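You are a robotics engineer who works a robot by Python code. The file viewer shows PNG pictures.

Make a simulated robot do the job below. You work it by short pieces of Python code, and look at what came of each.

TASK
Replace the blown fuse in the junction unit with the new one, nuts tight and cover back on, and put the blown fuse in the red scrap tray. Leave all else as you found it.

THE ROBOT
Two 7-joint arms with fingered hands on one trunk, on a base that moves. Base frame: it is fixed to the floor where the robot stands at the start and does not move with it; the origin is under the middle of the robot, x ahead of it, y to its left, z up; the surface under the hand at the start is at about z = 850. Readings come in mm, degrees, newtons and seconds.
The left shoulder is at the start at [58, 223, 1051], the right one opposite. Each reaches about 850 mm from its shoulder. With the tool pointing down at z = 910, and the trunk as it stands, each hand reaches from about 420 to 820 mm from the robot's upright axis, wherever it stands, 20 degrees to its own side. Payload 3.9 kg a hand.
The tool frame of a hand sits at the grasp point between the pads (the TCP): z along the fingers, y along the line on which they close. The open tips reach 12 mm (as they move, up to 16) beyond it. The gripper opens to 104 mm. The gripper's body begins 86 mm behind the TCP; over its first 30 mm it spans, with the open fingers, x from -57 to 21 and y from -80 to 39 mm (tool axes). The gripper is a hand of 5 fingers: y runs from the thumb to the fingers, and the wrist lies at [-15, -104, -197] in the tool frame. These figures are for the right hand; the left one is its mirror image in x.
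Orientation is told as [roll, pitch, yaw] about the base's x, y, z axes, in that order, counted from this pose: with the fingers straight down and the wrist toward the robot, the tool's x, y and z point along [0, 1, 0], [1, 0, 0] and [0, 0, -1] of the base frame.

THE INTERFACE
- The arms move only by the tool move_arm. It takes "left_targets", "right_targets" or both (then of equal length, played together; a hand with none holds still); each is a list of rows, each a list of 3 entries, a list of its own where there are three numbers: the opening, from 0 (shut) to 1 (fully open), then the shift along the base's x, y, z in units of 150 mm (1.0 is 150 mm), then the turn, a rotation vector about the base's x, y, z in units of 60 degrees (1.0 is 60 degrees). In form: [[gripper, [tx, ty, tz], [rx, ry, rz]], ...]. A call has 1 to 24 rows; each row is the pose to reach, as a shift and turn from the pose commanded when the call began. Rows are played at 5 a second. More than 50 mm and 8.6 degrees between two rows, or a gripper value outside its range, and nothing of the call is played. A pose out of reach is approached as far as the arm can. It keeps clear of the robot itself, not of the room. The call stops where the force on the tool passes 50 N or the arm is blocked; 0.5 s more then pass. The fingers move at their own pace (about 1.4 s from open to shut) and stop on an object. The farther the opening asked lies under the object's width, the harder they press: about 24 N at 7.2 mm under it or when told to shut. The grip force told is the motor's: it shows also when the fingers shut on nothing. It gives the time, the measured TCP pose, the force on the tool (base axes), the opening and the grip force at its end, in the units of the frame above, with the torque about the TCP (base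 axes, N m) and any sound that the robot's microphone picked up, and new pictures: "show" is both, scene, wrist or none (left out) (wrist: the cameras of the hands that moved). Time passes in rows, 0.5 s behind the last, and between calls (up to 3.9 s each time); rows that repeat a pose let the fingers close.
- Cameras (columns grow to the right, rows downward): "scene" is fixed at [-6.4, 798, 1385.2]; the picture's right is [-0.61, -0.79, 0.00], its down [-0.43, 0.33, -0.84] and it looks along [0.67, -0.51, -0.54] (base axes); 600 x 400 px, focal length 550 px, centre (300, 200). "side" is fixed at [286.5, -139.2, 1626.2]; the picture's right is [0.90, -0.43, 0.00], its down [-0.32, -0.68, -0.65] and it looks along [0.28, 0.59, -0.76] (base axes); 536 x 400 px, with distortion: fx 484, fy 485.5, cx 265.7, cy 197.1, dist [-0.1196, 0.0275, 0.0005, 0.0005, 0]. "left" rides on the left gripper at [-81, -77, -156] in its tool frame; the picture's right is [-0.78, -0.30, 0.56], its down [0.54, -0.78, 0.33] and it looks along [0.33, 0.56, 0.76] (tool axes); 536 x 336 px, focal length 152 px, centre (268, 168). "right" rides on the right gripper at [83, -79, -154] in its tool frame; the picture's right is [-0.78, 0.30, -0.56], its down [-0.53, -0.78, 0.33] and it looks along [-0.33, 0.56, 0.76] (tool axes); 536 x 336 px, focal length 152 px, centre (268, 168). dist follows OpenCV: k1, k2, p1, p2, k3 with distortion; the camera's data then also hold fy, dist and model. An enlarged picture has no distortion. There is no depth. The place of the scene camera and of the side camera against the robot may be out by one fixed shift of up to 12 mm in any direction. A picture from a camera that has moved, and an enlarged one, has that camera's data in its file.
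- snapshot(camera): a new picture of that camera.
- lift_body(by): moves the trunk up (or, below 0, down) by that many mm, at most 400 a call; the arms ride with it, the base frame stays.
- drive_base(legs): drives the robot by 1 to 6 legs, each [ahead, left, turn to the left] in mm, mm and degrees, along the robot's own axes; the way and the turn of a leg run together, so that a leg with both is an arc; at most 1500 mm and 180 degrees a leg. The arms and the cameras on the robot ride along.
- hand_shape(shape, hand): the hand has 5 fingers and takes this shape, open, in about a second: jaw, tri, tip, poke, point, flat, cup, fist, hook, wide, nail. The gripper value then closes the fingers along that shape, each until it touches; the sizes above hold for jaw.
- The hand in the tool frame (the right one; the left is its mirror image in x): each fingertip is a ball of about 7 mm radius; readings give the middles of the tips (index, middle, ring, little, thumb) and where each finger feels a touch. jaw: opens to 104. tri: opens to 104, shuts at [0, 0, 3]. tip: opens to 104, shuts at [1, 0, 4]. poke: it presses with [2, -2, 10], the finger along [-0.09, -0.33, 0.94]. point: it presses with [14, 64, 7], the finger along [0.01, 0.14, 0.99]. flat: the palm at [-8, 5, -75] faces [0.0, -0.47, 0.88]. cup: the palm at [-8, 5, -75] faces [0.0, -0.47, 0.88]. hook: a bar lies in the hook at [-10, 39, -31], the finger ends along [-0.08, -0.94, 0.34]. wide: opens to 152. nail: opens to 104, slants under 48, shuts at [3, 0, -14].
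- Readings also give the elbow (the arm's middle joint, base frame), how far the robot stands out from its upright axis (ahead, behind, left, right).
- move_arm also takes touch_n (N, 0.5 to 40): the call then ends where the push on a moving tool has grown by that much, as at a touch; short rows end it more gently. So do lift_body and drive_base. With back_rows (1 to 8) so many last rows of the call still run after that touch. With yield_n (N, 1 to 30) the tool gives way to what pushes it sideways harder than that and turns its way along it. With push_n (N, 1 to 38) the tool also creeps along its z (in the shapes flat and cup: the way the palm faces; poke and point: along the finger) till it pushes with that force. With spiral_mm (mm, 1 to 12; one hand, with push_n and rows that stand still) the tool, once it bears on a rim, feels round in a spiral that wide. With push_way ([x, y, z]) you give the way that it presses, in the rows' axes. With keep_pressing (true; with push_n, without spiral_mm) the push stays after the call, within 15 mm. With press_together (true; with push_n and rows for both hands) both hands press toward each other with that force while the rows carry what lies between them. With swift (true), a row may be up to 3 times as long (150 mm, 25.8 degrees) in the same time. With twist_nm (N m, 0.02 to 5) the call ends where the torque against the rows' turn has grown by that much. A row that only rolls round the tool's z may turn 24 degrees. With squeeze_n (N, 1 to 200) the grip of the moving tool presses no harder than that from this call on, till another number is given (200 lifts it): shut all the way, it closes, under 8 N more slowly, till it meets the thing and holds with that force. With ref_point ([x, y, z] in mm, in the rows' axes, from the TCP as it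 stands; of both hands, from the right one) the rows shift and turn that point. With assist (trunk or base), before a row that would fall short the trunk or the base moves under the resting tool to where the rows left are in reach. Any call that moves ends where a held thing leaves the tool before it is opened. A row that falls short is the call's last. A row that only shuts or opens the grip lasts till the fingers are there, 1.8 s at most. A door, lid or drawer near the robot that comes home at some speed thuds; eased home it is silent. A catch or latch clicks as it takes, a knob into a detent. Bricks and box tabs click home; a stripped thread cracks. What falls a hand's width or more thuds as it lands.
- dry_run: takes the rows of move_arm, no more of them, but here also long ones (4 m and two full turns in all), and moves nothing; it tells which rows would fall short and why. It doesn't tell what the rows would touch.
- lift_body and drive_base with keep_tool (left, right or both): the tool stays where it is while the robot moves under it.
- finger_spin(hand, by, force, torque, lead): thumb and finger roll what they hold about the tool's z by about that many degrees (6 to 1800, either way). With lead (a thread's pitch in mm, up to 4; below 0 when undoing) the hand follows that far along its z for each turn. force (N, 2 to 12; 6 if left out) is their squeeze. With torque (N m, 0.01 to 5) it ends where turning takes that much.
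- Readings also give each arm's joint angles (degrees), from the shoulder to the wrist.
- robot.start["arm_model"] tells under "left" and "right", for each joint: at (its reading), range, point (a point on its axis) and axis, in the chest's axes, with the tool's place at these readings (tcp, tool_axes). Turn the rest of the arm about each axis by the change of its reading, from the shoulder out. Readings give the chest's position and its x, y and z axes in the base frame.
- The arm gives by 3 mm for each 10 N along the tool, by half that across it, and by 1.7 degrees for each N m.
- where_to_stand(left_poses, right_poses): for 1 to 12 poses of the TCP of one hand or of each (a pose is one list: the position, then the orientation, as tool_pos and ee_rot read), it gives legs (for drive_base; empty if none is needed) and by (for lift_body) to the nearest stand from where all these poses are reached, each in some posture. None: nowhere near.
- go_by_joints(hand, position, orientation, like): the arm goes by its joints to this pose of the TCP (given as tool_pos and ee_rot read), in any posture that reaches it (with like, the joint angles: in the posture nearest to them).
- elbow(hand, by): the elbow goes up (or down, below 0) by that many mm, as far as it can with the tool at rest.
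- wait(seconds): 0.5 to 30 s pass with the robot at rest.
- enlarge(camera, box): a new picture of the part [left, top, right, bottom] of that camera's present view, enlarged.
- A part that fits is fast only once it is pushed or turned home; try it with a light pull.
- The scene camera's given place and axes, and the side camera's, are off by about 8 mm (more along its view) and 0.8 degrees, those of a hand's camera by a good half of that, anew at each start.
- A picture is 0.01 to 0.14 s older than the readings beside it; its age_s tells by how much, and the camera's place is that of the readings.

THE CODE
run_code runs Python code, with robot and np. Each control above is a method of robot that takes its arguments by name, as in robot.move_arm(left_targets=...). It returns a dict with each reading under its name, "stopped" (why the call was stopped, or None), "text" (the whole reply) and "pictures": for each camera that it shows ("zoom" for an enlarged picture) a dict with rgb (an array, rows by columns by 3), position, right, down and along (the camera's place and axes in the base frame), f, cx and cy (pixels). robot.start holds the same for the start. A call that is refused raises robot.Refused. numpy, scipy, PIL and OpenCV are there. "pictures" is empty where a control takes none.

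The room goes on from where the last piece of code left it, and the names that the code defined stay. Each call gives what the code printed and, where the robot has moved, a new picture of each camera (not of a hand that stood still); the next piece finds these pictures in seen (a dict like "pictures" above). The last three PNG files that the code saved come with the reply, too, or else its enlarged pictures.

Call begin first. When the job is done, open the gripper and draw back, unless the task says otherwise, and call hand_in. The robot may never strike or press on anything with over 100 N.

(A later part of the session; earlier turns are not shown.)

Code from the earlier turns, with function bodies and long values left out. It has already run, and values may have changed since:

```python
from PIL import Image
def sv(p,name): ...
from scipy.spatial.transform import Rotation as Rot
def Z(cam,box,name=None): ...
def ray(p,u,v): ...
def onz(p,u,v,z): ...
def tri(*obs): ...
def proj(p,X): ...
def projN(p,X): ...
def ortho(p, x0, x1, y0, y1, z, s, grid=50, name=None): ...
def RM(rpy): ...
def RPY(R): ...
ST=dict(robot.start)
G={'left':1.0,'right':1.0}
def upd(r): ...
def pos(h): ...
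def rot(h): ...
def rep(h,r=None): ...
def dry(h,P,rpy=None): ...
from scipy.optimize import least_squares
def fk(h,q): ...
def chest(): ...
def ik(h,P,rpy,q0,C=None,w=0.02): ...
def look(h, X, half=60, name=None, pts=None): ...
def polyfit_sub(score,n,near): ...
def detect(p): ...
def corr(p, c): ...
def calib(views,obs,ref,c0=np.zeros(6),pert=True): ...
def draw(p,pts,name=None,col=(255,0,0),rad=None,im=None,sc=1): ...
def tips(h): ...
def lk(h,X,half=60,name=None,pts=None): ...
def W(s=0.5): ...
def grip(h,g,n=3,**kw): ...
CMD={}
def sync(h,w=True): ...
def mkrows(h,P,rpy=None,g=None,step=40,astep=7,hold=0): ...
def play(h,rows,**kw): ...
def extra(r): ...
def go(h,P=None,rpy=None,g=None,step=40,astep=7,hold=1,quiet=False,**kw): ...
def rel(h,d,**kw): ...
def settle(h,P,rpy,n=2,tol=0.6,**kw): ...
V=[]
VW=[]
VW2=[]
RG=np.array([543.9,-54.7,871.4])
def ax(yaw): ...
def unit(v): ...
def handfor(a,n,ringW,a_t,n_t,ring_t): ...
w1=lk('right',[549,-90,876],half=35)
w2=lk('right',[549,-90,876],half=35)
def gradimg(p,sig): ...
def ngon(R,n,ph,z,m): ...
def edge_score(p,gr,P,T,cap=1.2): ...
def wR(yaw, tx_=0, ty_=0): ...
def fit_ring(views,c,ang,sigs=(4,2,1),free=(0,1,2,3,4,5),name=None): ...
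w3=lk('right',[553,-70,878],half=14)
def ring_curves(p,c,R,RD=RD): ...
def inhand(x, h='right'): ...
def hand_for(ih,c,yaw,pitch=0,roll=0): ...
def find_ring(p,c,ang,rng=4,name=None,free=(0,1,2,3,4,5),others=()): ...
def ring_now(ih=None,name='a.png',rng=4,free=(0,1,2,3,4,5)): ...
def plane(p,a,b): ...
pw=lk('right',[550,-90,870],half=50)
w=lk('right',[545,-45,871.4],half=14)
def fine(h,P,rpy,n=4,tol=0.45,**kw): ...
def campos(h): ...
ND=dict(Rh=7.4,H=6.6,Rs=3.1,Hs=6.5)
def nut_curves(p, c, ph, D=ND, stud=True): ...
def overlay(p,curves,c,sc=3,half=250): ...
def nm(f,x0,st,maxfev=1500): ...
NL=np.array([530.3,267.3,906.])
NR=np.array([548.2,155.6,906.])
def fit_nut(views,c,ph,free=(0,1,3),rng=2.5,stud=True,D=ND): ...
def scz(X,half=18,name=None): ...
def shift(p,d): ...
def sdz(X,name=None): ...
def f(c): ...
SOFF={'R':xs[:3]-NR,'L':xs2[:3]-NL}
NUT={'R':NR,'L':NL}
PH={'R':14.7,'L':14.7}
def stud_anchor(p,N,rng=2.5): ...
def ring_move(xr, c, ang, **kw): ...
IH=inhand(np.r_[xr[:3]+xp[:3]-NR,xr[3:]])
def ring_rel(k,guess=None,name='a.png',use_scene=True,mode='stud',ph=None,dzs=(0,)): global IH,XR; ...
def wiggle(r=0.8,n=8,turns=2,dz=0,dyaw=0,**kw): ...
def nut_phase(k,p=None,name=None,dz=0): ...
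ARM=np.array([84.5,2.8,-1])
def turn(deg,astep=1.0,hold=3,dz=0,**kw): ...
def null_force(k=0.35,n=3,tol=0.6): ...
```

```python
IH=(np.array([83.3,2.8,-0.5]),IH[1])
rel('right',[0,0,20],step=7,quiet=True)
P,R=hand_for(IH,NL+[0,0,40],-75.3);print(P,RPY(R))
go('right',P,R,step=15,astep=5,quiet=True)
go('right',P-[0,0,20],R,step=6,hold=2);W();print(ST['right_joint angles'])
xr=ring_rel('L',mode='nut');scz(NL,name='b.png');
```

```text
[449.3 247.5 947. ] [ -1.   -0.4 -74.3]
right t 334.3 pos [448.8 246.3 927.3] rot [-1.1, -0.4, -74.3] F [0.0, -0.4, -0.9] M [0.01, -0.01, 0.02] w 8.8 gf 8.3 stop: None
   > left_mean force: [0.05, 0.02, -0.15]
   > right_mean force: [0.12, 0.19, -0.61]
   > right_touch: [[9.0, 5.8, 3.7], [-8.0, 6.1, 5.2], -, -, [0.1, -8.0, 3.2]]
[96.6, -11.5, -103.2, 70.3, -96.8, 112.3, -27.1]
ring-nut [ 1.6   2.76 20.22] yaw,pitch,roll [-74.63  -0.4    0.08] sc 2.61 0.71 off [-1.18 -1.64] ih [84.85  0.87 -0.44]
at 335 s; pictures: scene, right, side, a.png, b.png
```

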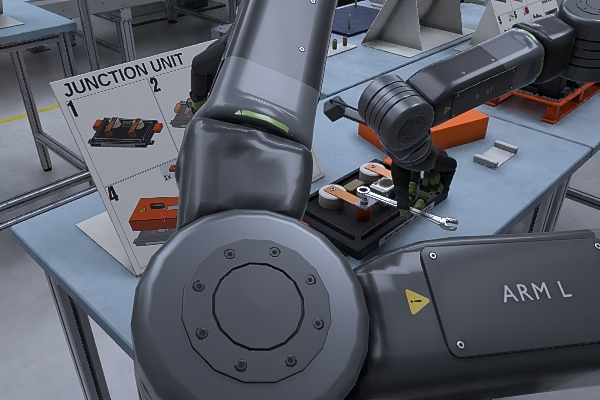

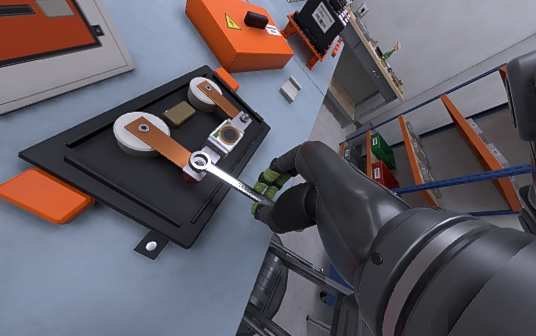

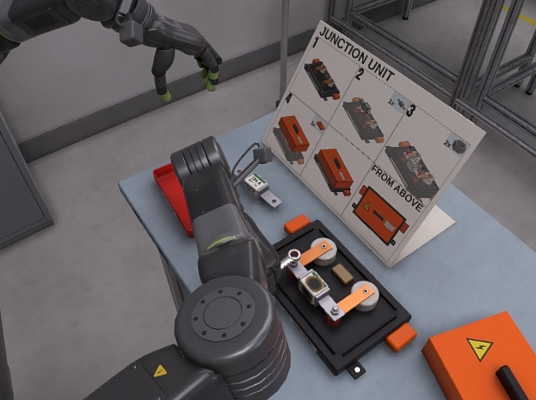

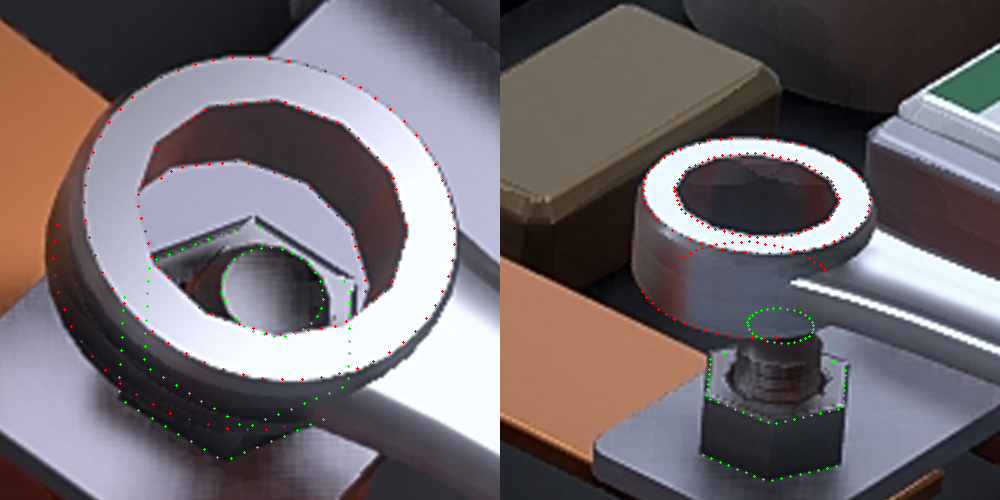

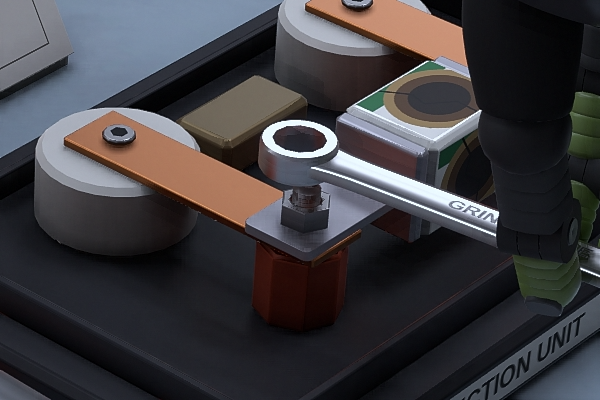

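```python
def seat(k,yaw,xr):
    N=NUT[k]
    ring_move(xr,N+[0,0,15],[yaw,0,0],quiet=True);xr=ring_rel(k,name=None,mode='nut')
    if np.abs(xr[:2]-N[:2]).max()>2.5 or abs(xr[2]-N[2]-15)>2.5: print('unexpected');return xr
    ring_move(xr,N+[0,0,11],[yaw,0,0],quiet=True,touch_n=3,step=1.5);xr=ring_rel(k,name=None)
    low=0
    ring_move(xr,N+[0,0,7],[yaw,0,0],quiet=True,touch_n=3,step=1.0);xr=ring_rel(k,dzs=(0,2.5))
    for i in range(6):
        if xr[2]-N[2]<8.3:break
        bot=xr[:3]-9.4*wR(*xr[3:])[:,2];e=(N-bot)[:2]
        if np.abs(e).max()>3.5: print('unexpected');return xr
        if i%2==0: ring_move(xr,xr[:3]+np.r_[e*.85,0],[yaw,xr[4],xr[5]],quiet=True)
        else: wiggle(0.8,10,1,dyaw=1.0,dz=-0.5)
        xr=ring_rel(k,dzs=(0,-3))
    for i in range(3):
        if xr[2]-N[2]>=8.3 or xr[2]-N[2]<4.6:break
        wiggle(0.3,6,1,dz=-min(3,xr[2]-N[2]-3.2),dyaw=0.5);xr=ring_rel(k,dzs=(0,2))
    return xr
xr=seat('L',-75.3,xr)
```

```text
ring-nut [ 0.38  0.7  15.13] yaw,pitch,roll [-75.2    0.36  -0.03] sc 2.69 0.79 off [-0.62 -2.51] ih [85.1   3.22  0.11]
ring-nut [ 0.61 -0.24 10.82] yaw,pitch,roll [-75.49  -0.24   0.41] sc 2.73 1.61 off [-2.   -1.47] ih [83.86  1.81 -0.68]
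ring-nut [-0.2  -0.14  6.2 ] yaw,pitch,roll [-75.04   0.41  -0.23] sc 2.61 1.49 off [-1.82 -2.61] ih [85.34  2.32 -1.71]
right t 342.0 pos [447.7 244.  911.1] rot [-0.9, -0.7, -74.8] F [1.7, 0.7, -0.5] M [0.03, -0.05, 0.0] w 8.8 gf 7.8 stop: None
   > right_touch: [[8.4, 5.8, 4.4], [-9.3, 6.9, 4.9], -, -, [-1.5, -8.2, 3.1]]
ring-nut [-0.42 -0.12  6.56] yaw,pitch,roll [-74.49   2.54   0.24] sc 2.70 1.49 off [-2.43 -0.67] ih [82.86 -0.9  -2.57]
right t 344.2 pos [447.3 244.1 905.9] rot [-1.0, -0.8, -74.9] F [2.1, 0.8, -0.5] M [0.0, -0.04, 0.01] w 8.8 gf 8.1 stop: None
   > right_touch: [[8.1, 6.2, 3.5], [-9.5, 6.3, 4.3], -, -, [-0.4, -7.6, 3.3]]
ring-nut [-0.6  -0.17  6.38] yaw,pitch,roll [-74.04   3.48  -0.47] sc 2.61 1.44 off [-1.85 -1.19] ih [83.24 -0.04 -7.83]
right t 346.4 pos [447.  245.8 905.1] rot [-1.0, -0.9, -75.2] F [1.1, 0.7, -0.6] M [0.05, 0.0, 0.01] w 8.8 gf 8.2 stop: None
   > right_touch: [[8.2, 5.9, 3.5], [-9.1, 6.4, 3.8], -, -, [0.5, -8.4, 2.2]]
ring-nut [-0.76 -0.22  6.04] yaw,pitch,roll [-76.73   4.41  -0.67] sc 2.49 1.46 off [-0.5  -1.75] ih [84.1   2.07 -8.28]
at 347 s; pictures: scene, right, side, a.png
```

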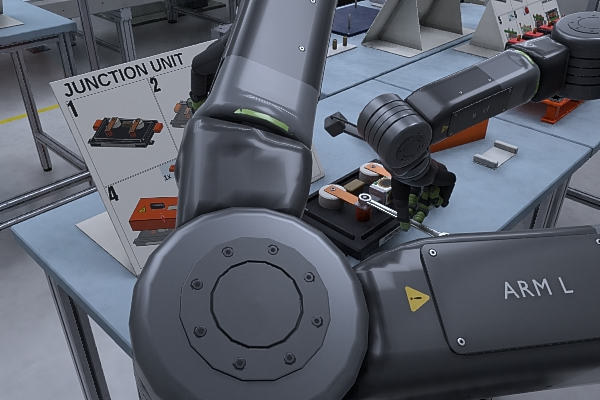

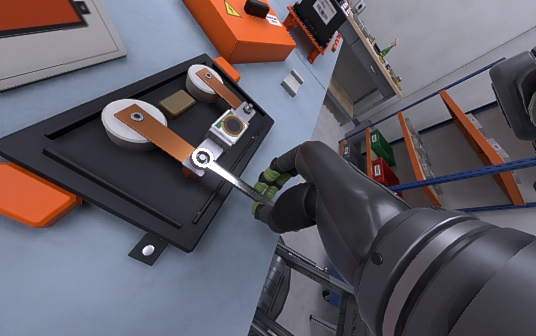

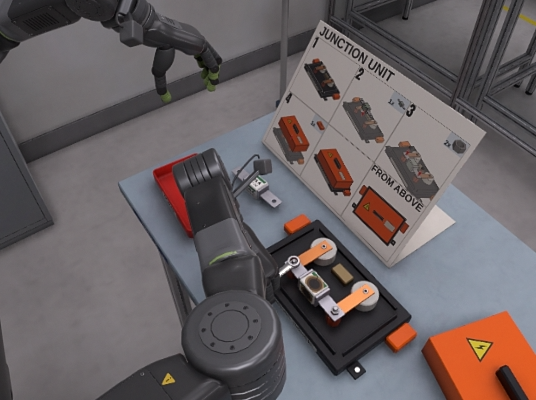

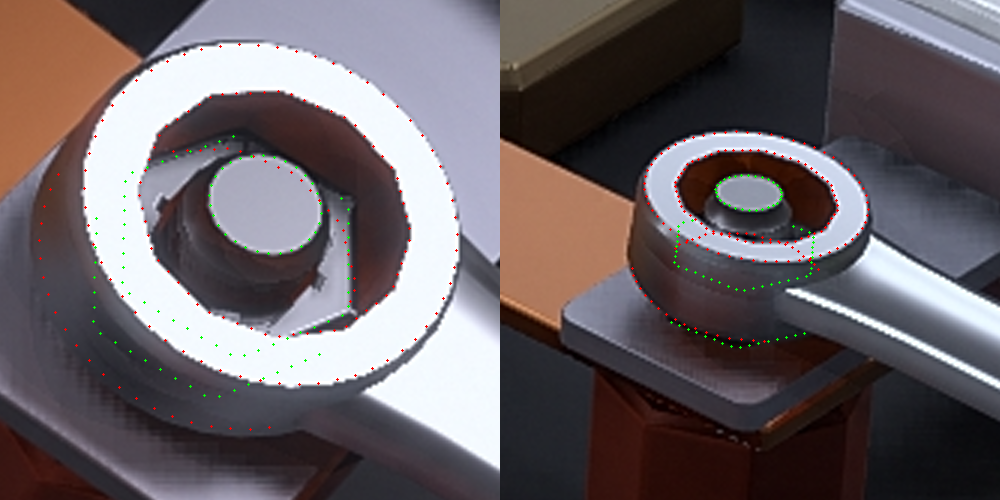

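```python
null_force(k=0.4,n=4,tol=0.5)
wiggle(0.4,6,2,dz=2.5,dyaw=0.7)
xr=ring_rel('L',dzs=(0,-3,-5))
```

```text
F [-1.1 -0.2  0. ]
right t 355.0 pos [446.8 244.6 907.6] rot [-1.1, -0.8, -74.7] F [-0.7, 0.4, -1.0] M [-0.02, -0.01, -0.04] w 9.5 gf 7.5 stop: None
   > right_touch: [[8.5, 6.2, 3.7], [-7.7, 6.2, 4.8], -, -, [-0.4, -7.7, 2.6]]
ring-nut [ 0.47 -5.62  3.06] yaw,pitch,roll [-76.1    1.07  -1.31] sc 1.67 0.70 off [-1.85  2.05] ih [84.19  3.33 -2.93]
at 356 s; pictures: scene, side, a.png
```

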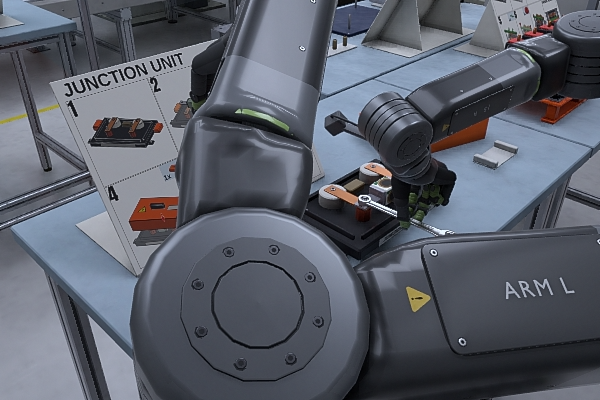

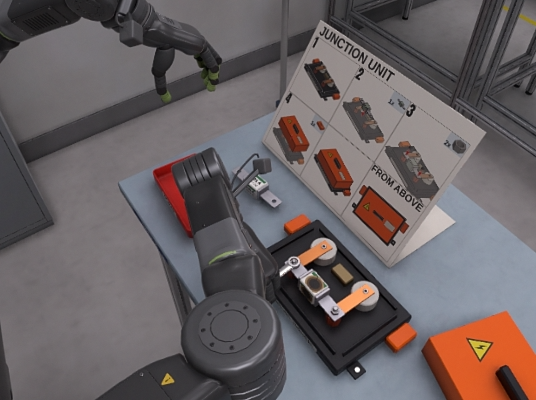

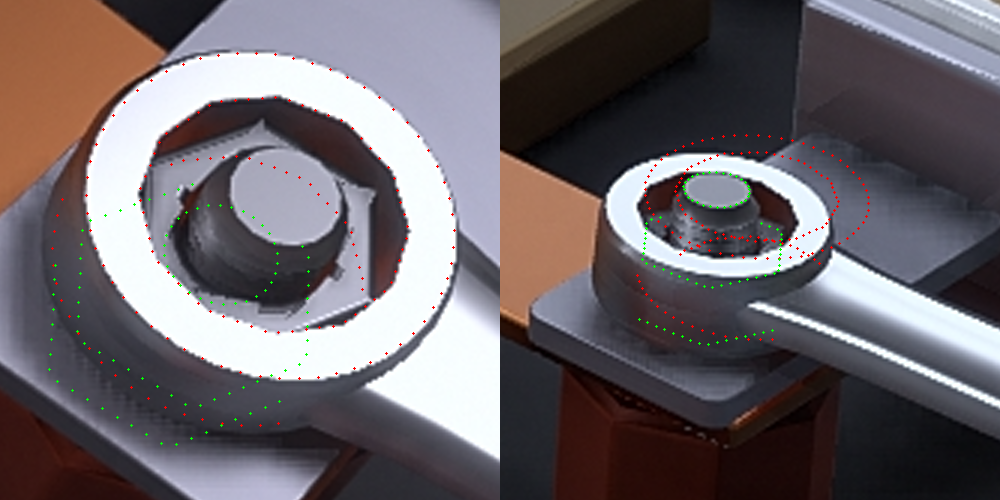

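```python
_sa=stud_anchor
def stud_anchor(p,N,rng=4.5):
    gr=gradimg(p,1.1);P,T=ngon(ND['Rs'],30,0,ND['Hs'],1);P=P+N
    sc=lambda d:edge_score(p,gr,P+[d[0],d[1],0],T).mean()
    g=np.arange(-rng,rng+.01,.25);d=max((np.array([a,b]) for a in g for b in g),key=sc)
    r=nm(lambda d:-sc(d),d,[.1,.1]);return np.r_[r.x,0],-r.fun
ARM=np.array([84,2.8,-2])
for i in range(6):
    r=turn(5,astep=1.25,touch_n=8)
    if r['stopped'] or r['short'] or abs(r['Ft'][1])>5:break
print(nut_phase('L',name='a.png'));scz(NL,name='b.png');
```

```text
yaw -69.9 F tool [-1.3 -0.6  0.6] Mz 0.03 torque -0.01 w 9.5 gf 8.5 tipsy [[11.7, 3.9], [11.7, 4.3], [-13.0, 2.7]]  
yaw -64.9 F tool [ 2.1 -0.3  0.3] Mz 0.06 torque 0.03 w 8.0 gf 7.7 tipsy [[11.7, 3.9], [11.1, 4.1], [-12.3, 3.5]]  
yaw -59.8 F tool [ 2.3 -0.   0.5] Mz -0.04 torque -0.05 w 8.6 gf 7.9 tipsy [[11.7, 3.9], [12.1, 4.3], [-12.9, 3.2]]  
yaw -54.6 F tool [1.5 0.  0.7] Mz 0.0 torque -0.00 w 8.6 gf 8.1 tipsy [[11.7, 3.9], [12.1, 4.3], [-12.9, 3.2]]  
yaw -49.7 F tool [ 2.2 -0.3  0.6] Mz 0.01 torque -0.02 w 9.6 gf 8.1 tipsy [[11.7, 3.9], [12.1, 4.3], [-12.9, 3.2]]  
yaw -45.1 F tool [ 3.2 -0.5  0.5] Mz 0.01 torque -0.04 w 9.8 gf 8.0 tipsy [[11.7, 3.9], [12.1, 4.3], [-12.9, 3.2]]  
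(44.0, np.float64(0.75), 0.56)
at 365 s; pictures: scene, right, side, a.png, b.png
```

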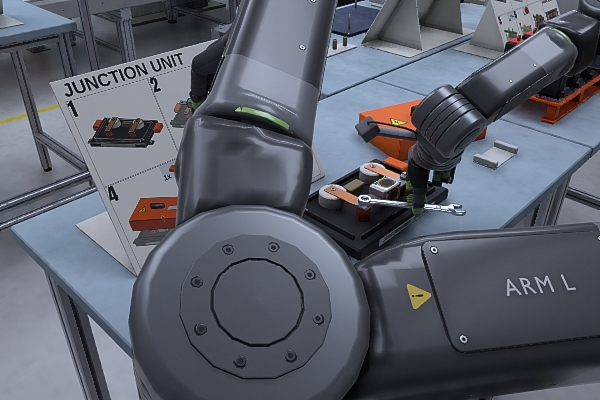

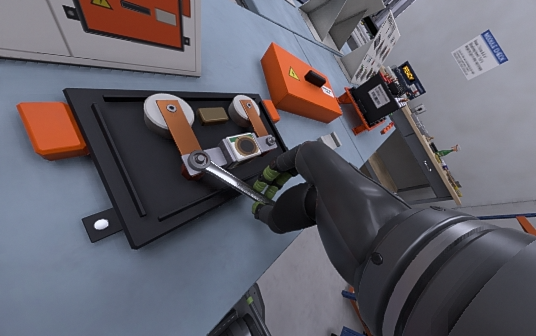

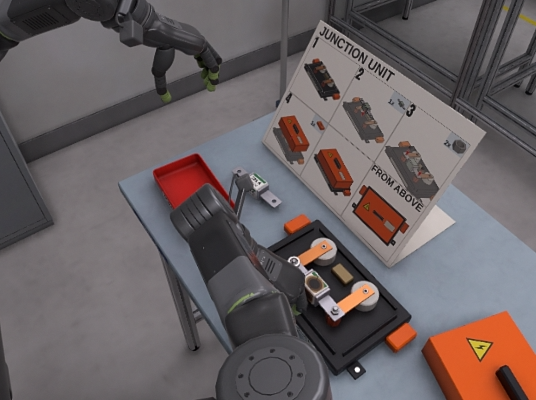

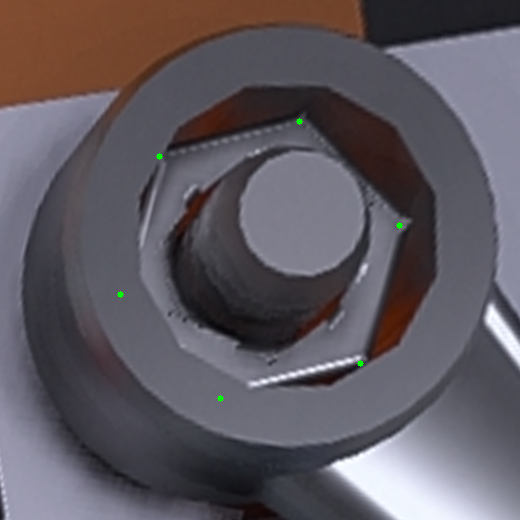

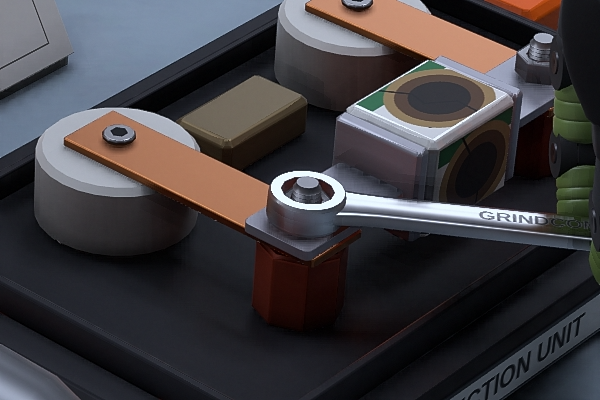

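```python
PH['L']=44
def unseat(k):
    N=NUT[k]
    null_force(k=0.35,n=3,tol=0.7)
    wiggle(0.3,6,1,dz=5,dyaw=0.5)
    wiggle(0.3,6,1,dz=4,dyaw=0.5)
    rel('right',[0,0,10],step=2,hold=2,touch_n=3);W()
    return ring_rel(k,mode='stud',dzs=(0,-3,3,-8))
xr=unseat('L');scz(NL,name='b.png');
```

```text
F [-1.4 -1.2  0. ]
right t 371.3 pos [469.5 208.7 911.5] rot [-1.0, -1.0, -45.0] F [0.5, -0.3, -0.1] M [-0.02, -0.01, 0.02] w 9.3 gf 8.0 stop: None
   > right_touch: [[7.4, 5.9, 3.8], [-9.4, 7.2, 3.6], -, -, [-1.2, -6.8, 3.2]]
right t 373.5 pos [467.9 207.4 916.9] rot [-0.9, -1.0, -45.2] F [0.4, 0.3, -1.5] M [-0.03, 0.01, -0.02] w 9.3 gf 8.1 stop: None
   > right_touch: [[7.9, 6.9, 3.9], [-9.0, 6.3, 3.6], -, -, [0.7, -7.7, 2.7]]
right t 375.9 pos [469.1 208.3 925.8] rot [-1.0, -1.0, -44.8] F [0.1, 0.7, 0.3] M [0.05, -0.02, -0.01] w 0.0 gf 4.4 stop: stopped in row 7 (right hand): the held thing left the tool; the commanded pose is now the measured one
   > left_mean force: [-0.16, -0.8, -0.25]
   > right_mean force: [-0.24, 0.39, -0.18]
   > stopped in row 7 (right hand): the held thing left the tool; the commanded pose is now the measured one
ring-nut [-0.6  -0.61  4.54] yaw,pitch,roll [-47.32   8.19   0.63] sc 2.54 1.16 off [-1.63 -0.01] ih [83.21  0.72 14.07]
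at 377 s; pictures: scene, right, side, a.png, b.png
```

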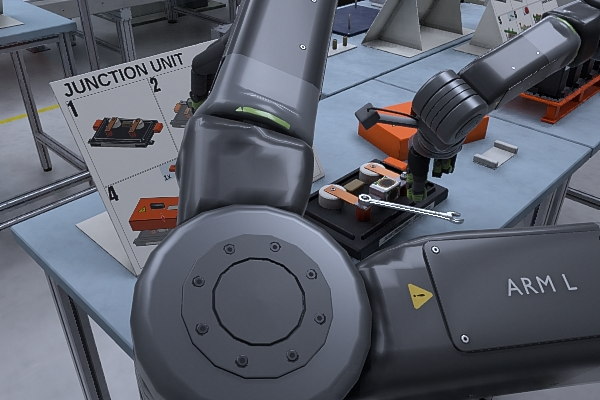

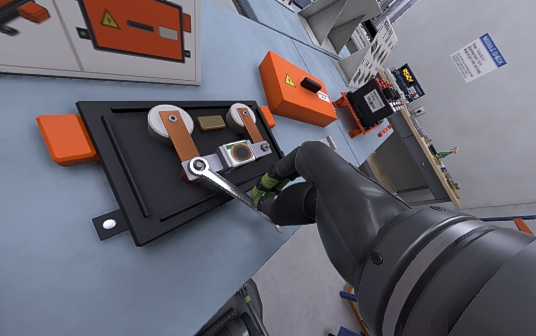

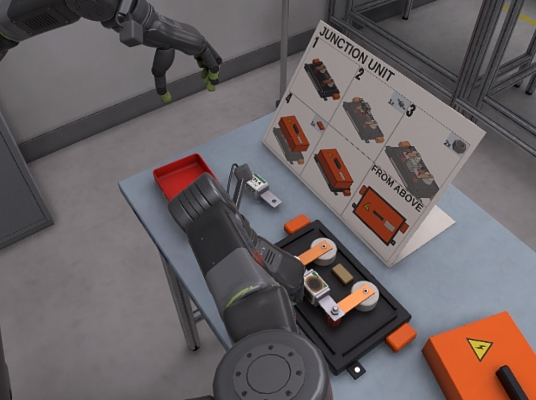

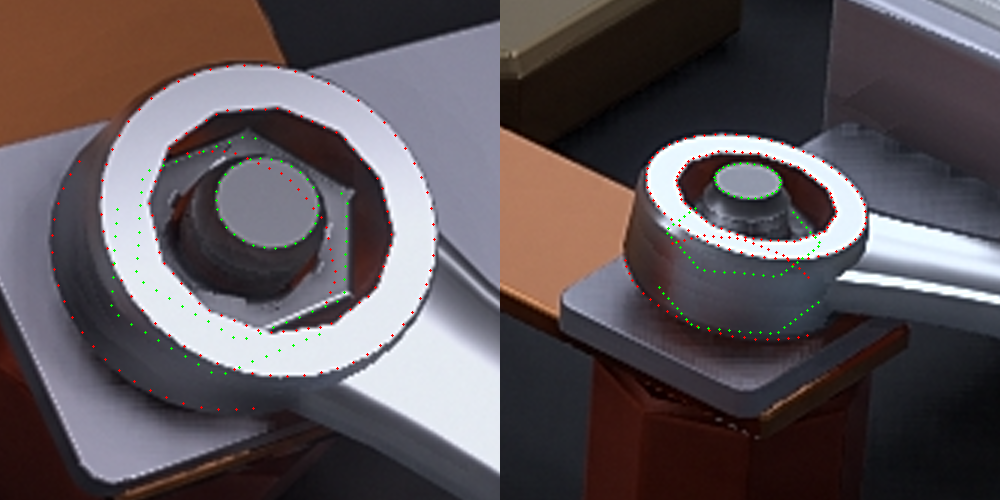

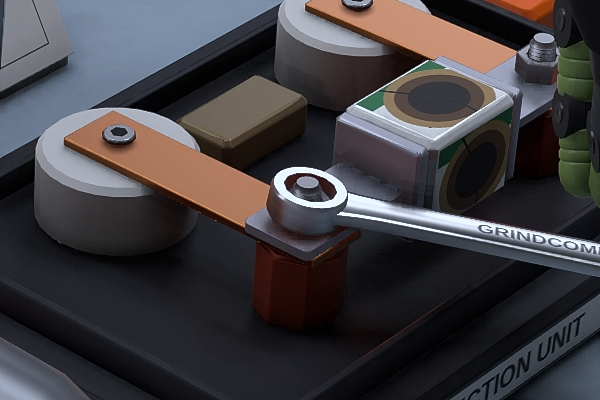

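```python
sync('right')
grip('right',0.3,n=2)
xr=ring_rel('L',guess=np.r_[NL+[-.5,-.5,4.5],-46,8,0],name=None)
tx,ty=ax(-46)
pa=lk('right',NL-45*tx+[0,0,-5],half=45,name='a.png');off,_=stud_anchor(pa,NL);pa=shift(pa,off);print(off)
ps=shift(scz(NL-75*tx+[0,0,-10],half=42,name='b.png'),SOFF['L'])
```

```text
right t 378.9 pos [469.  208.3 925.9] rot [-1.0, -1.0, -44.7] F [-0.7, -0.5, 0.0] M [0.01, -0.02, 0.0] w 29.4 gf 0.2 stop: None
   > left_mean force: [-0.09, 0.2, 0.08]
   > right_mean force: [0.08, 0.21, -0.15]
ring-nut [-0.56 -0.67  4.49] yaw,pitch,roll [-43.22   8.2   -0.14] sc 2.56 1.20 off [-1.62  0.09] ih [83.36  0.67 13.97]
[-1.6  0.1  0. ]
at 379 s; pictures: scene, right, side, a.png, b.png
```

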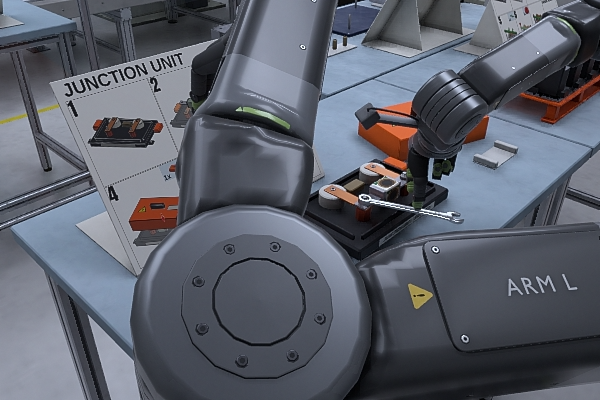

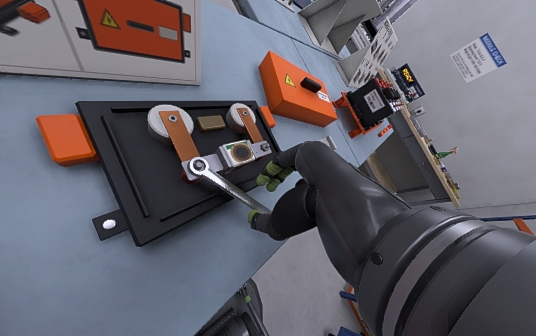

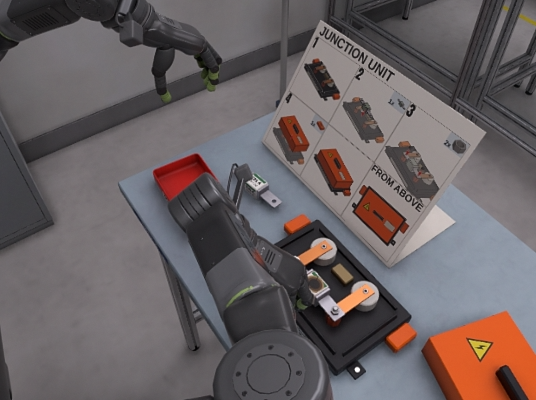

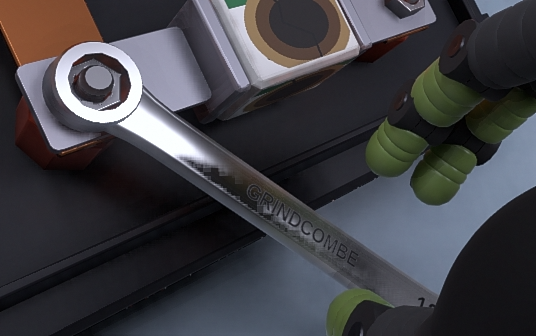

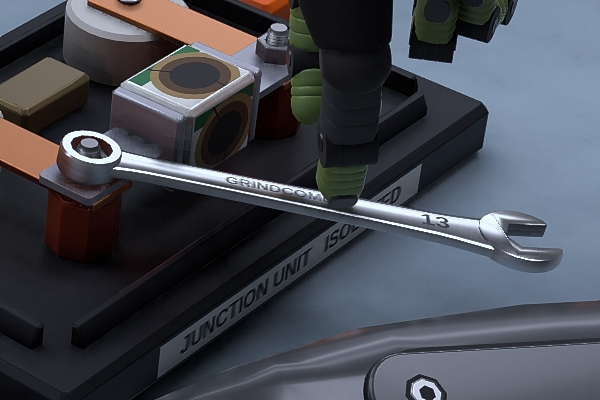

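```python
Gp,e=tri((pa,254,191),(ps,233,181));print(Gp,e,Gp-xr[:3],np.linalg.norm(Gp-xr[:3]))
# reference on the rest: G and 13 relative to the ring top centre
print(np.array([550.7,-103.5,870.5])-RG,np.array([561.2,-173.7,869.7])-RG)
tx9,ty9=ax(8.8);Gw=np.array([-49.3,0.7,-1.7]);Tw=np.array([-120.3,1.1,-1.7])
def f(a):
    R=wR(a[0],a[1],0);return np.r_[proj(pa,xr[:3]+R@Gw)-(254,191),proj(ps,xr[:3]+R@Gw)-(233,181),proj(ps,xr[:3]+R@Tw)-(436,220)]
s_=least_squares(f,[-45,8]);print(s_.x,s_.fun)
Rw=wR(s_.x[0],s_.x[1],0);line=[xr[:3]+Rw@[-s,0,-1.7] for s in range(15,135,10)]
Image.fromarray(np.hstack([draw(pa,line),draw(ps,line)[:336]])).save('a.png')
```

```text
[495.2 232.  901.1] [0.1, 0.1] [-34.6 -34.7  -9.4] 49.85176032435712
[  6.8 -48.8  -0.9] [  17.3 -119.    -1.7]
[-44.2   8.3] [-0.9 -1.  -0.9 -1.4  1.4  0.8]
at 379 s; pictures: a.png
```

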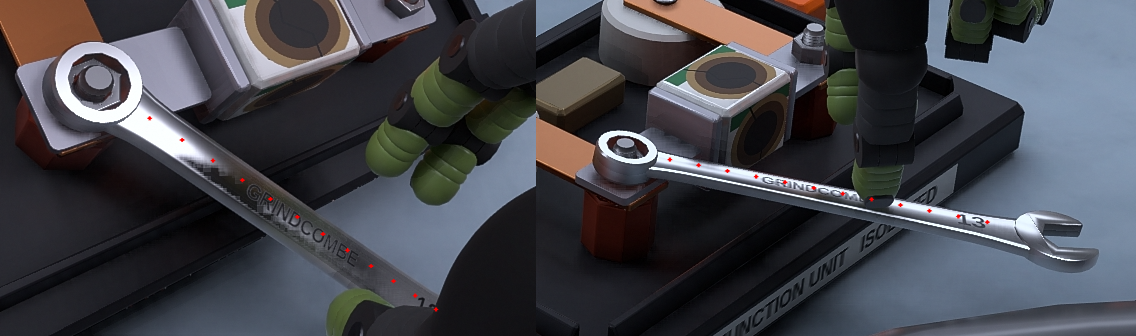

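```python
allv=V+VW+VW2+[w1,w2,w3,w,pw]
MP=np.mean([v['tR'].T@(v['position']-v['tp']) for v in allv],0)
MR=Rot.from_matrix([v['tR'].T@np.c_[v['right'],v['down'],v['along']] for v in allv]).mean().as_matrix()
MOUNT={'right':(MP,MR)};print(MP,np.std([v['tR'].T@(v['position']-v['tp']) for v in allv],0))
def tool_from_cam(p,h='right'):
    Rc=np.c_[p['right'],p['down'],p['along']];R=Rc@MOUNT[h][1].T
    return p['position']-R@MOUNT[h][0],R
def inhand2(p,x):
    P,R=tool_from_cam(p);return R.T@(x[:3]-P),R.T@wR(*x[3:])
print(inhand2(w3,np.array([547.1,-68.6,883.2,0,3.7,-2]))[0])
IH0=(np.array([80,0.5,-0.5]),RM([0,0,0]).T@wR(0))
P,R=hand_for(IH0,xr[:3]+off,-44.2,8.3,0);print(P,RPY(R))
go('right',P+[0,0,12],R,g=0.22,step=6,astep=3,quiet=True)
go('right',P+[0,0,1],R,step=3,touch_n=2.5,hold=2);W()
def hang_in_hand(xw):
    p=lk('right',NL,half=14);off,_=stud_anchor(p,NL);q=shift(p,off)
    ih=inhand2(q,xw);Pt,Rt=tool_from_cam(q)
    sh=Rt.T@(xw[:3]+wR(*xw[3:])@[-80,0,-4.2]-Pt)
    print('ring in hand',ih[0],'shank centre in hand',sh);return sh
XW=np.r_[xr[:3],-44.2,8.3,0]
sh=hang_in_hand(XW)
scz(NL-75*tx+[0,0,-10],name='b.png');
```

```text
[  77.9  -74.  -159.3] [0.7 1.2 0.6]
[71.5 -1.7 -6.1]
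[472.7 210.4 898.4] [  8.3   0.  -44.2]
right t 381.5 pos [473.9 210.6 899.9] rot [8.5, 0.2, -44.4] F [-0.4, -0.9, -0.4] M [0.02, -0.02, -0.02] w 23.2 gf 0.0 stop: None
   > left_mean force: [-0.29, 0.62, -0.06]
   > right_mean force: [0.18, -0.43, -0.17]
ring in hand [78.3  1.4  1.8] shank centre in hand [-1.7  1.8  5.7]
at 382 s; pictures: scene, right, side, b.png
```

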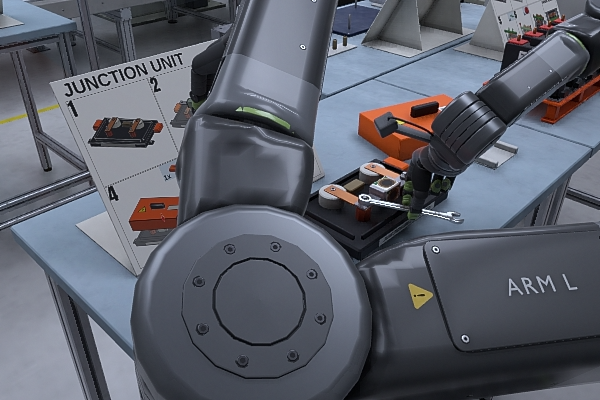

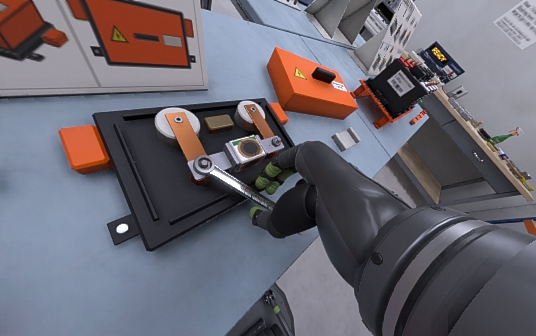

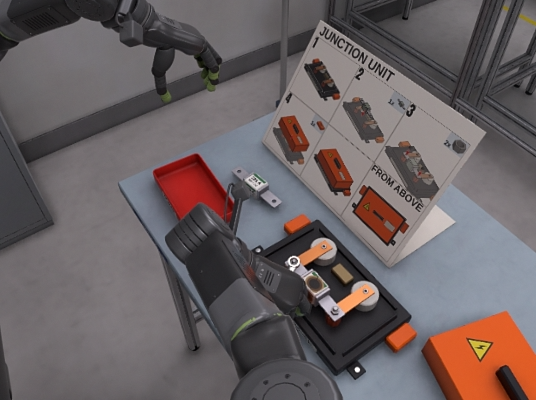

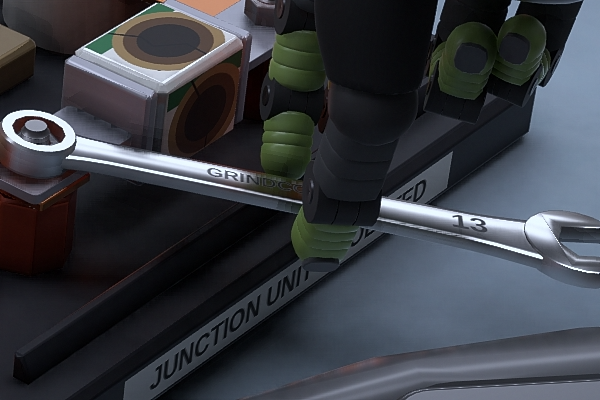

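```python
rel('right',rot('right')@[0,1.2,1.9],hold=3,quiet=True);W();rep('right')
sh=hang_in_hand(XW)
p=lk('right',NL,half=14);x,s=find_ring(p,XW[:3],XW[3:],4,free=(0,1,2));print(inhand2(p,x)[0])
```

```text
right t 383.4 pos [474.8 211.1 896.2] rot [8.5, 0.2, -44.4] F [-0.3, 0.2, 0.7] M [0.02, 0.02, -0.01] w 23.2 gf 0.0 stop: None
ring in hand [78.2  0.1 -1.9] shank centre in hand [-1.8  0.4  2.1]
[78.2 -0.5 -3.1]
at 383 s; pictures: scene, right, side, 618_zoom.png, 620_zoom.png
```

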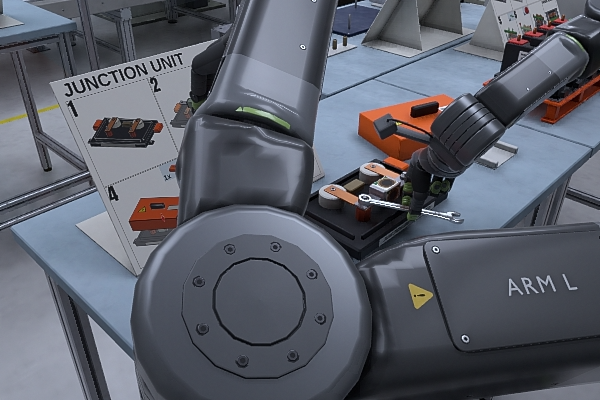

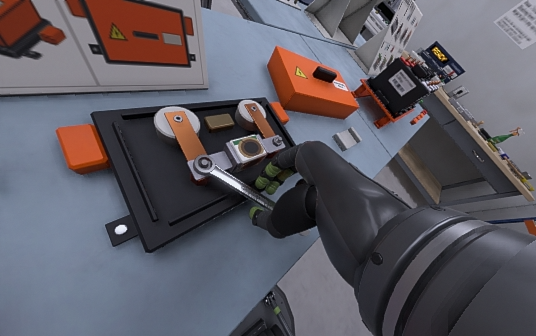

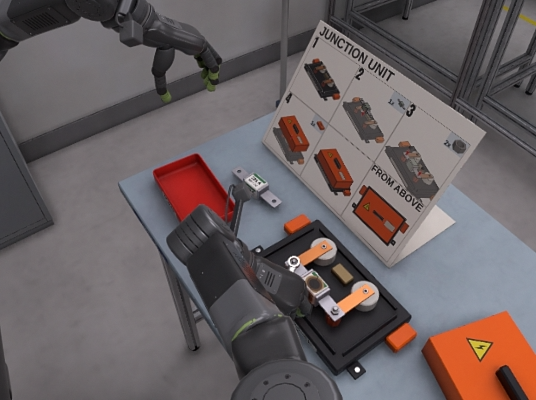

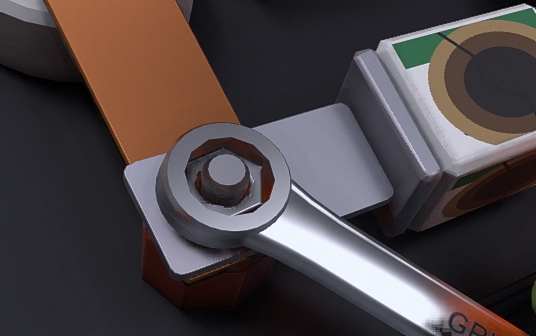

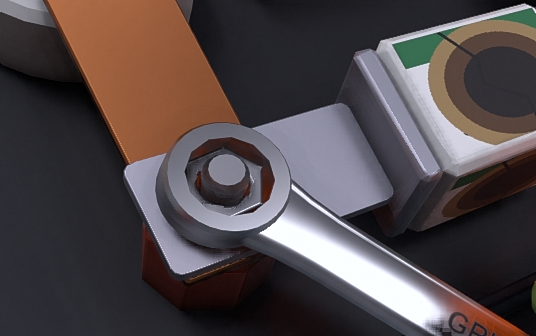

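```python
for i in range(5):
    e=3.7-sh[2]
    if abs(e)<0.7:break
    rel('right',rot('right')@[0,0,-0.6*e],hold=3,quiet=True);W();rep('right');sh=hang_in_hand(XW)
a=scz(NL-75*tx+[0,0,-10])
grip('right',0.0,n=4,squeeze_n=8);print(ST['right_fingertips'])
b=scz(NL-75*tx+[0,0,-10]);Image.fromarray(np.hstack([a['rgb'],b['rgb']])).save('b.png')
xr=ring_rel('L',guess=XW)
```

```text
right t 384.8 pos [474.1 210.7 899.7] rot [8.5, 0.2, -44.4] F [0.2, -0.1, -0.1] M [0.0, 0.02, -0.01] w 23.2 gf 0.0 stop: None
ring in hand [78.6 -0.1  0.4] shank centre in hand [-1.4  0.3  4.5]
right t 386.2 pos [474.1 210.7 899.6] rot [8.5, 0.2, -44.4] F [-0.5, 0.2, 0.6] M [-0.01, -0.01, 0.02] w 23.2 gf 0.0 stop: None
ring in hand [78.6 -0.   0.4] shank centre in hand [-1.4  0.4  4.5]
right t 387.6 pos [473.7 210.2 897.8] rot [8.5, 0.2, -44.4] F [-0.3, 0.4, 0.2] M [-0.04, 0.0, 0.04] w 23.2 gf 0.0 stop: None
ring in hand [78.5  0.7 -1. ] shank centre in hand [-1.5  1.   3.1]
right t 389.8 pos [473.7 210.1 897.6] rot [8.5, 0.2, -44.4] F [0.7, 1.1, 0.1] M [0.03, 0.05, -0.04] w 6.0 gf 7.9 stop: None
   > left_mean force: [-0.06, -0.16, -0.19]
   > right_mean force: [0.13, 0.23, 0.0]
   > right_touch: [[10.4, 9.4, -8.4], -, -, -, [0.2, -2.7, -8.1]]
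[[8.3, 6.9, 2.1], [-8.4, 6.0, 1.7], [-25.2, -6.3, -64.1], [-37.3, -5.9, -69.9], [0.3, -5.3, 0.3]]
ring-nut [-0.42  0.52  4.96] yaw,pitch,roll [-40.78   0.49  -5.1 ] sc 1.88 1.23 off [-0.42 -0.21] ih [81.2  -0.44 -1.38]
at 390 s; pictures: scene, right, side, b.png, a.png
```

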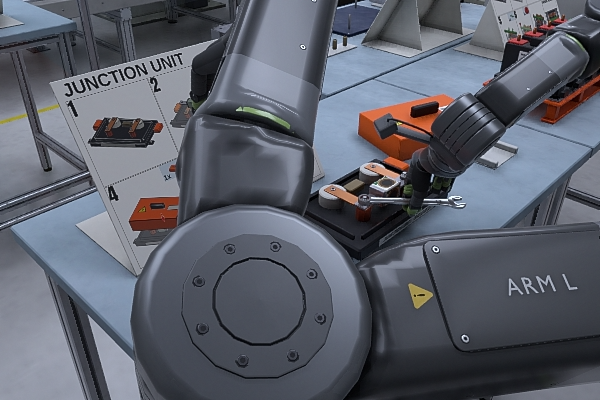

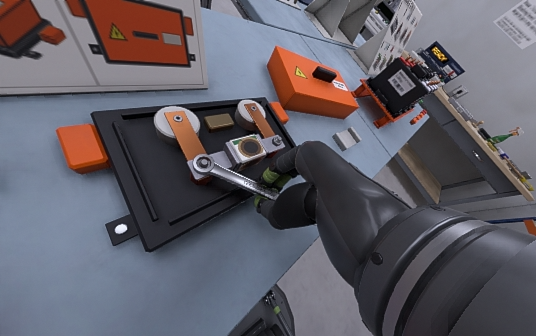

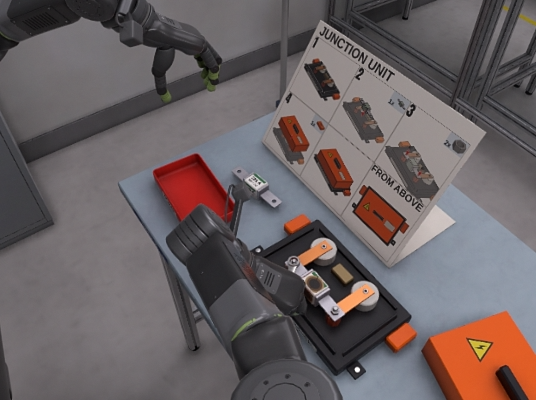

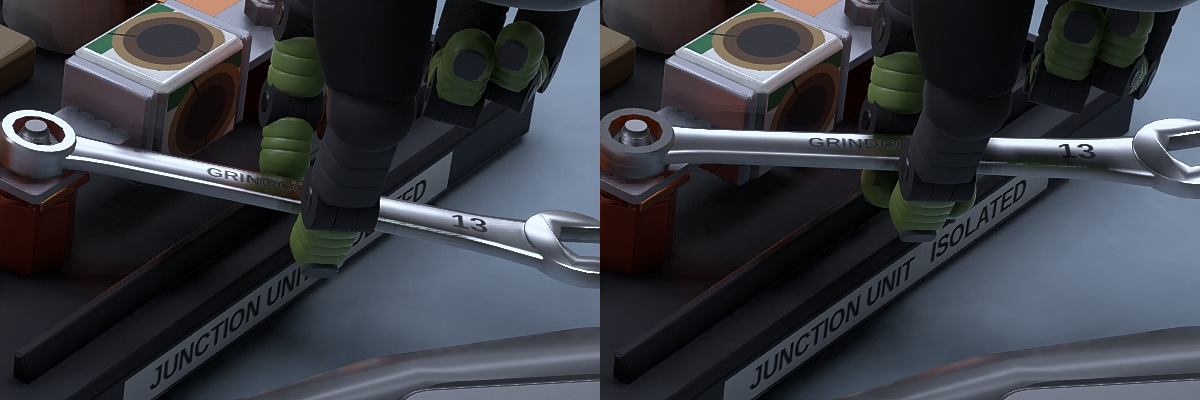

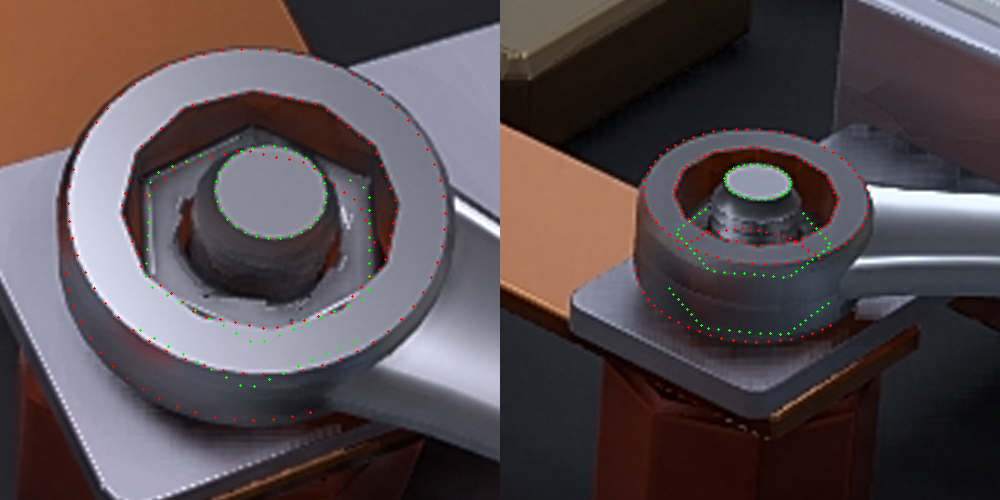

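```python
rows=[[g,[0,0,0],[0,0,0]] for g in np.linspace(0.06,0.24,7).tolist() for _ in range(2)]
r=play('right',rows);rep('right');extra(r)
xr=ring_rel('L',guess=XW,name=None)
pa=lk('right',NL-45*tx+[0,0,-5],half=45,name='a.png');off,_=stud_anchor(pa,NL);pa=shift(pa,off);print(off)
ps=shift(scz(NL-75*tx+[0,0,-10],half=42,name='b.png'),SOFF['L'])
```

```text
right t 393.1 pos [473.7 210.2 897.9] rot [8.5, 0.2, -44.4] F [0.5, -0.5, 0.4] M [0.03, 0.0, 0.0] w 24.2 gf 0.2 stop: None
   > left_mean force: [0.06, 0.02, -0.1]
   > right_mean force: [-0.15, 0.1, -0.63]
ring-nut [-0.85 -0.8   5.32] yaw,pitch,roll [-43.    10.03  -0.69] sc 2.50 1.25 off [-0.4  -0.15] ih [79.96  0.21 -1.62]
[-0.4 -0.1  0. ]
at 393 s; pictures: scene, right, side, a.png, b.png
```

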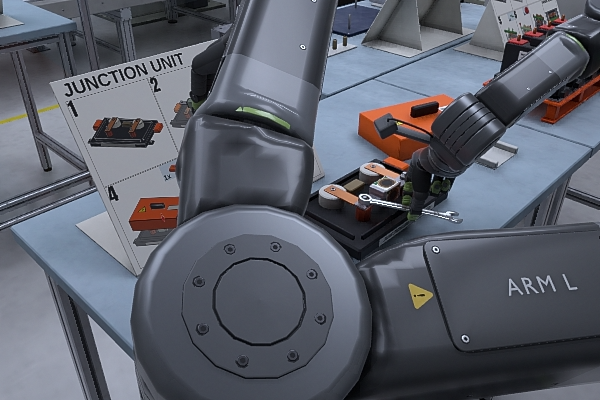

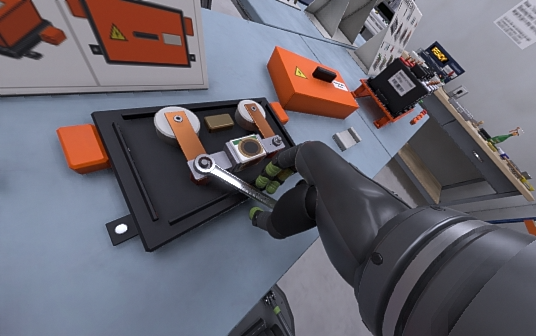

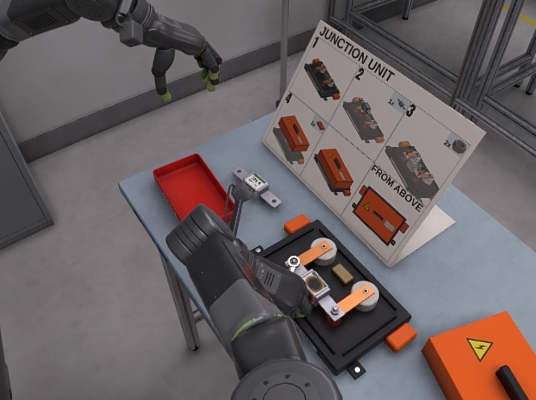

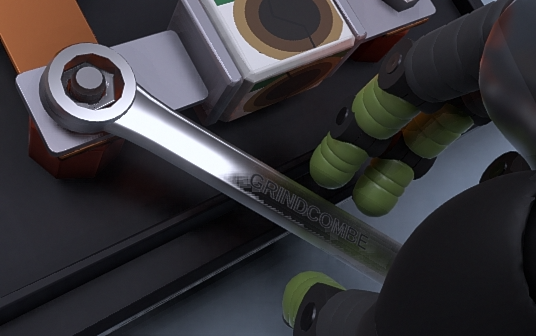

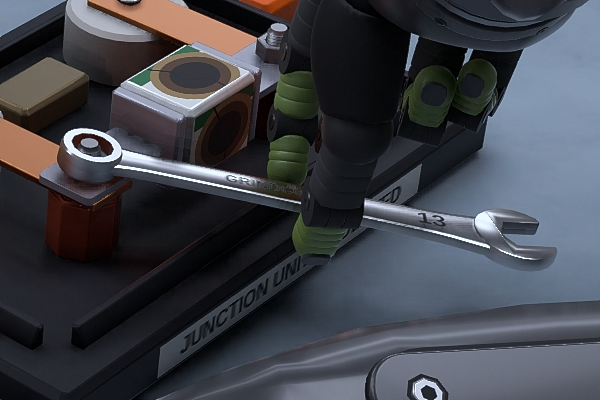

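```python
def f(a):
    R=wR(a[0],a[1],0);return np.r_[proj(pa,xr[:3]+R@Gw)-(258,183),proj(ps,xr[:3]+R@Gw)-(232,179),proj(ps,xr[:3]+R@Tw)-(432,219)]
s_=least_squares(f,[-45,8]);print(s_.x,s_.fun)
XW=np.r_[xr[:3],s_.x,0]
def shank_in_hand(q,xw):
    Pt,Rt=tool_from_cam(q);R=wR(*xw[3:])
    return [Rt.T@(xw[:3]+R@[-s,0,-4.7]-Pt) for s in(70,80,90)]
print(shank_in_hand(pa,XW))
Pt,Rt=tool_from_cam(pa);tp_=Pt+np.array(ST['right_fingertips'])[[0,1,4]]@Rt.T;print(ST['right_fingertips'])
Rw=wR(*XW[3:]);line=[xr[:3]+Rw@[-s,0,-1.7] for s in range(15,135,10)]
Image.fromarray(np.hstack([draw(pa,tp_,rad=7,col=(0,255,255),im=draw(pa,line)),draw(ps,tp_,rad=7,col=(0,255,255),im=draw(ps,line))[:336]])).save('a.png')
```

```text
[-42.1   9.9] [-2.8 -2.6  0.  -0.7  2.6  0.8]
[array([8.5, 3.3, 4.7]), array([-1.4,  3.7,  4.9]), array([-11.4,   4.1,   5.2])]
[[8.9, 20.6, 3.1], [-8.2, 19.2, 4.9], [-24.7, -8.0, -55.8], [-36.9, -7.8, -61.3], [-0.2, -20.3, 3.3]]
at 393 s; pictures: a.png
```

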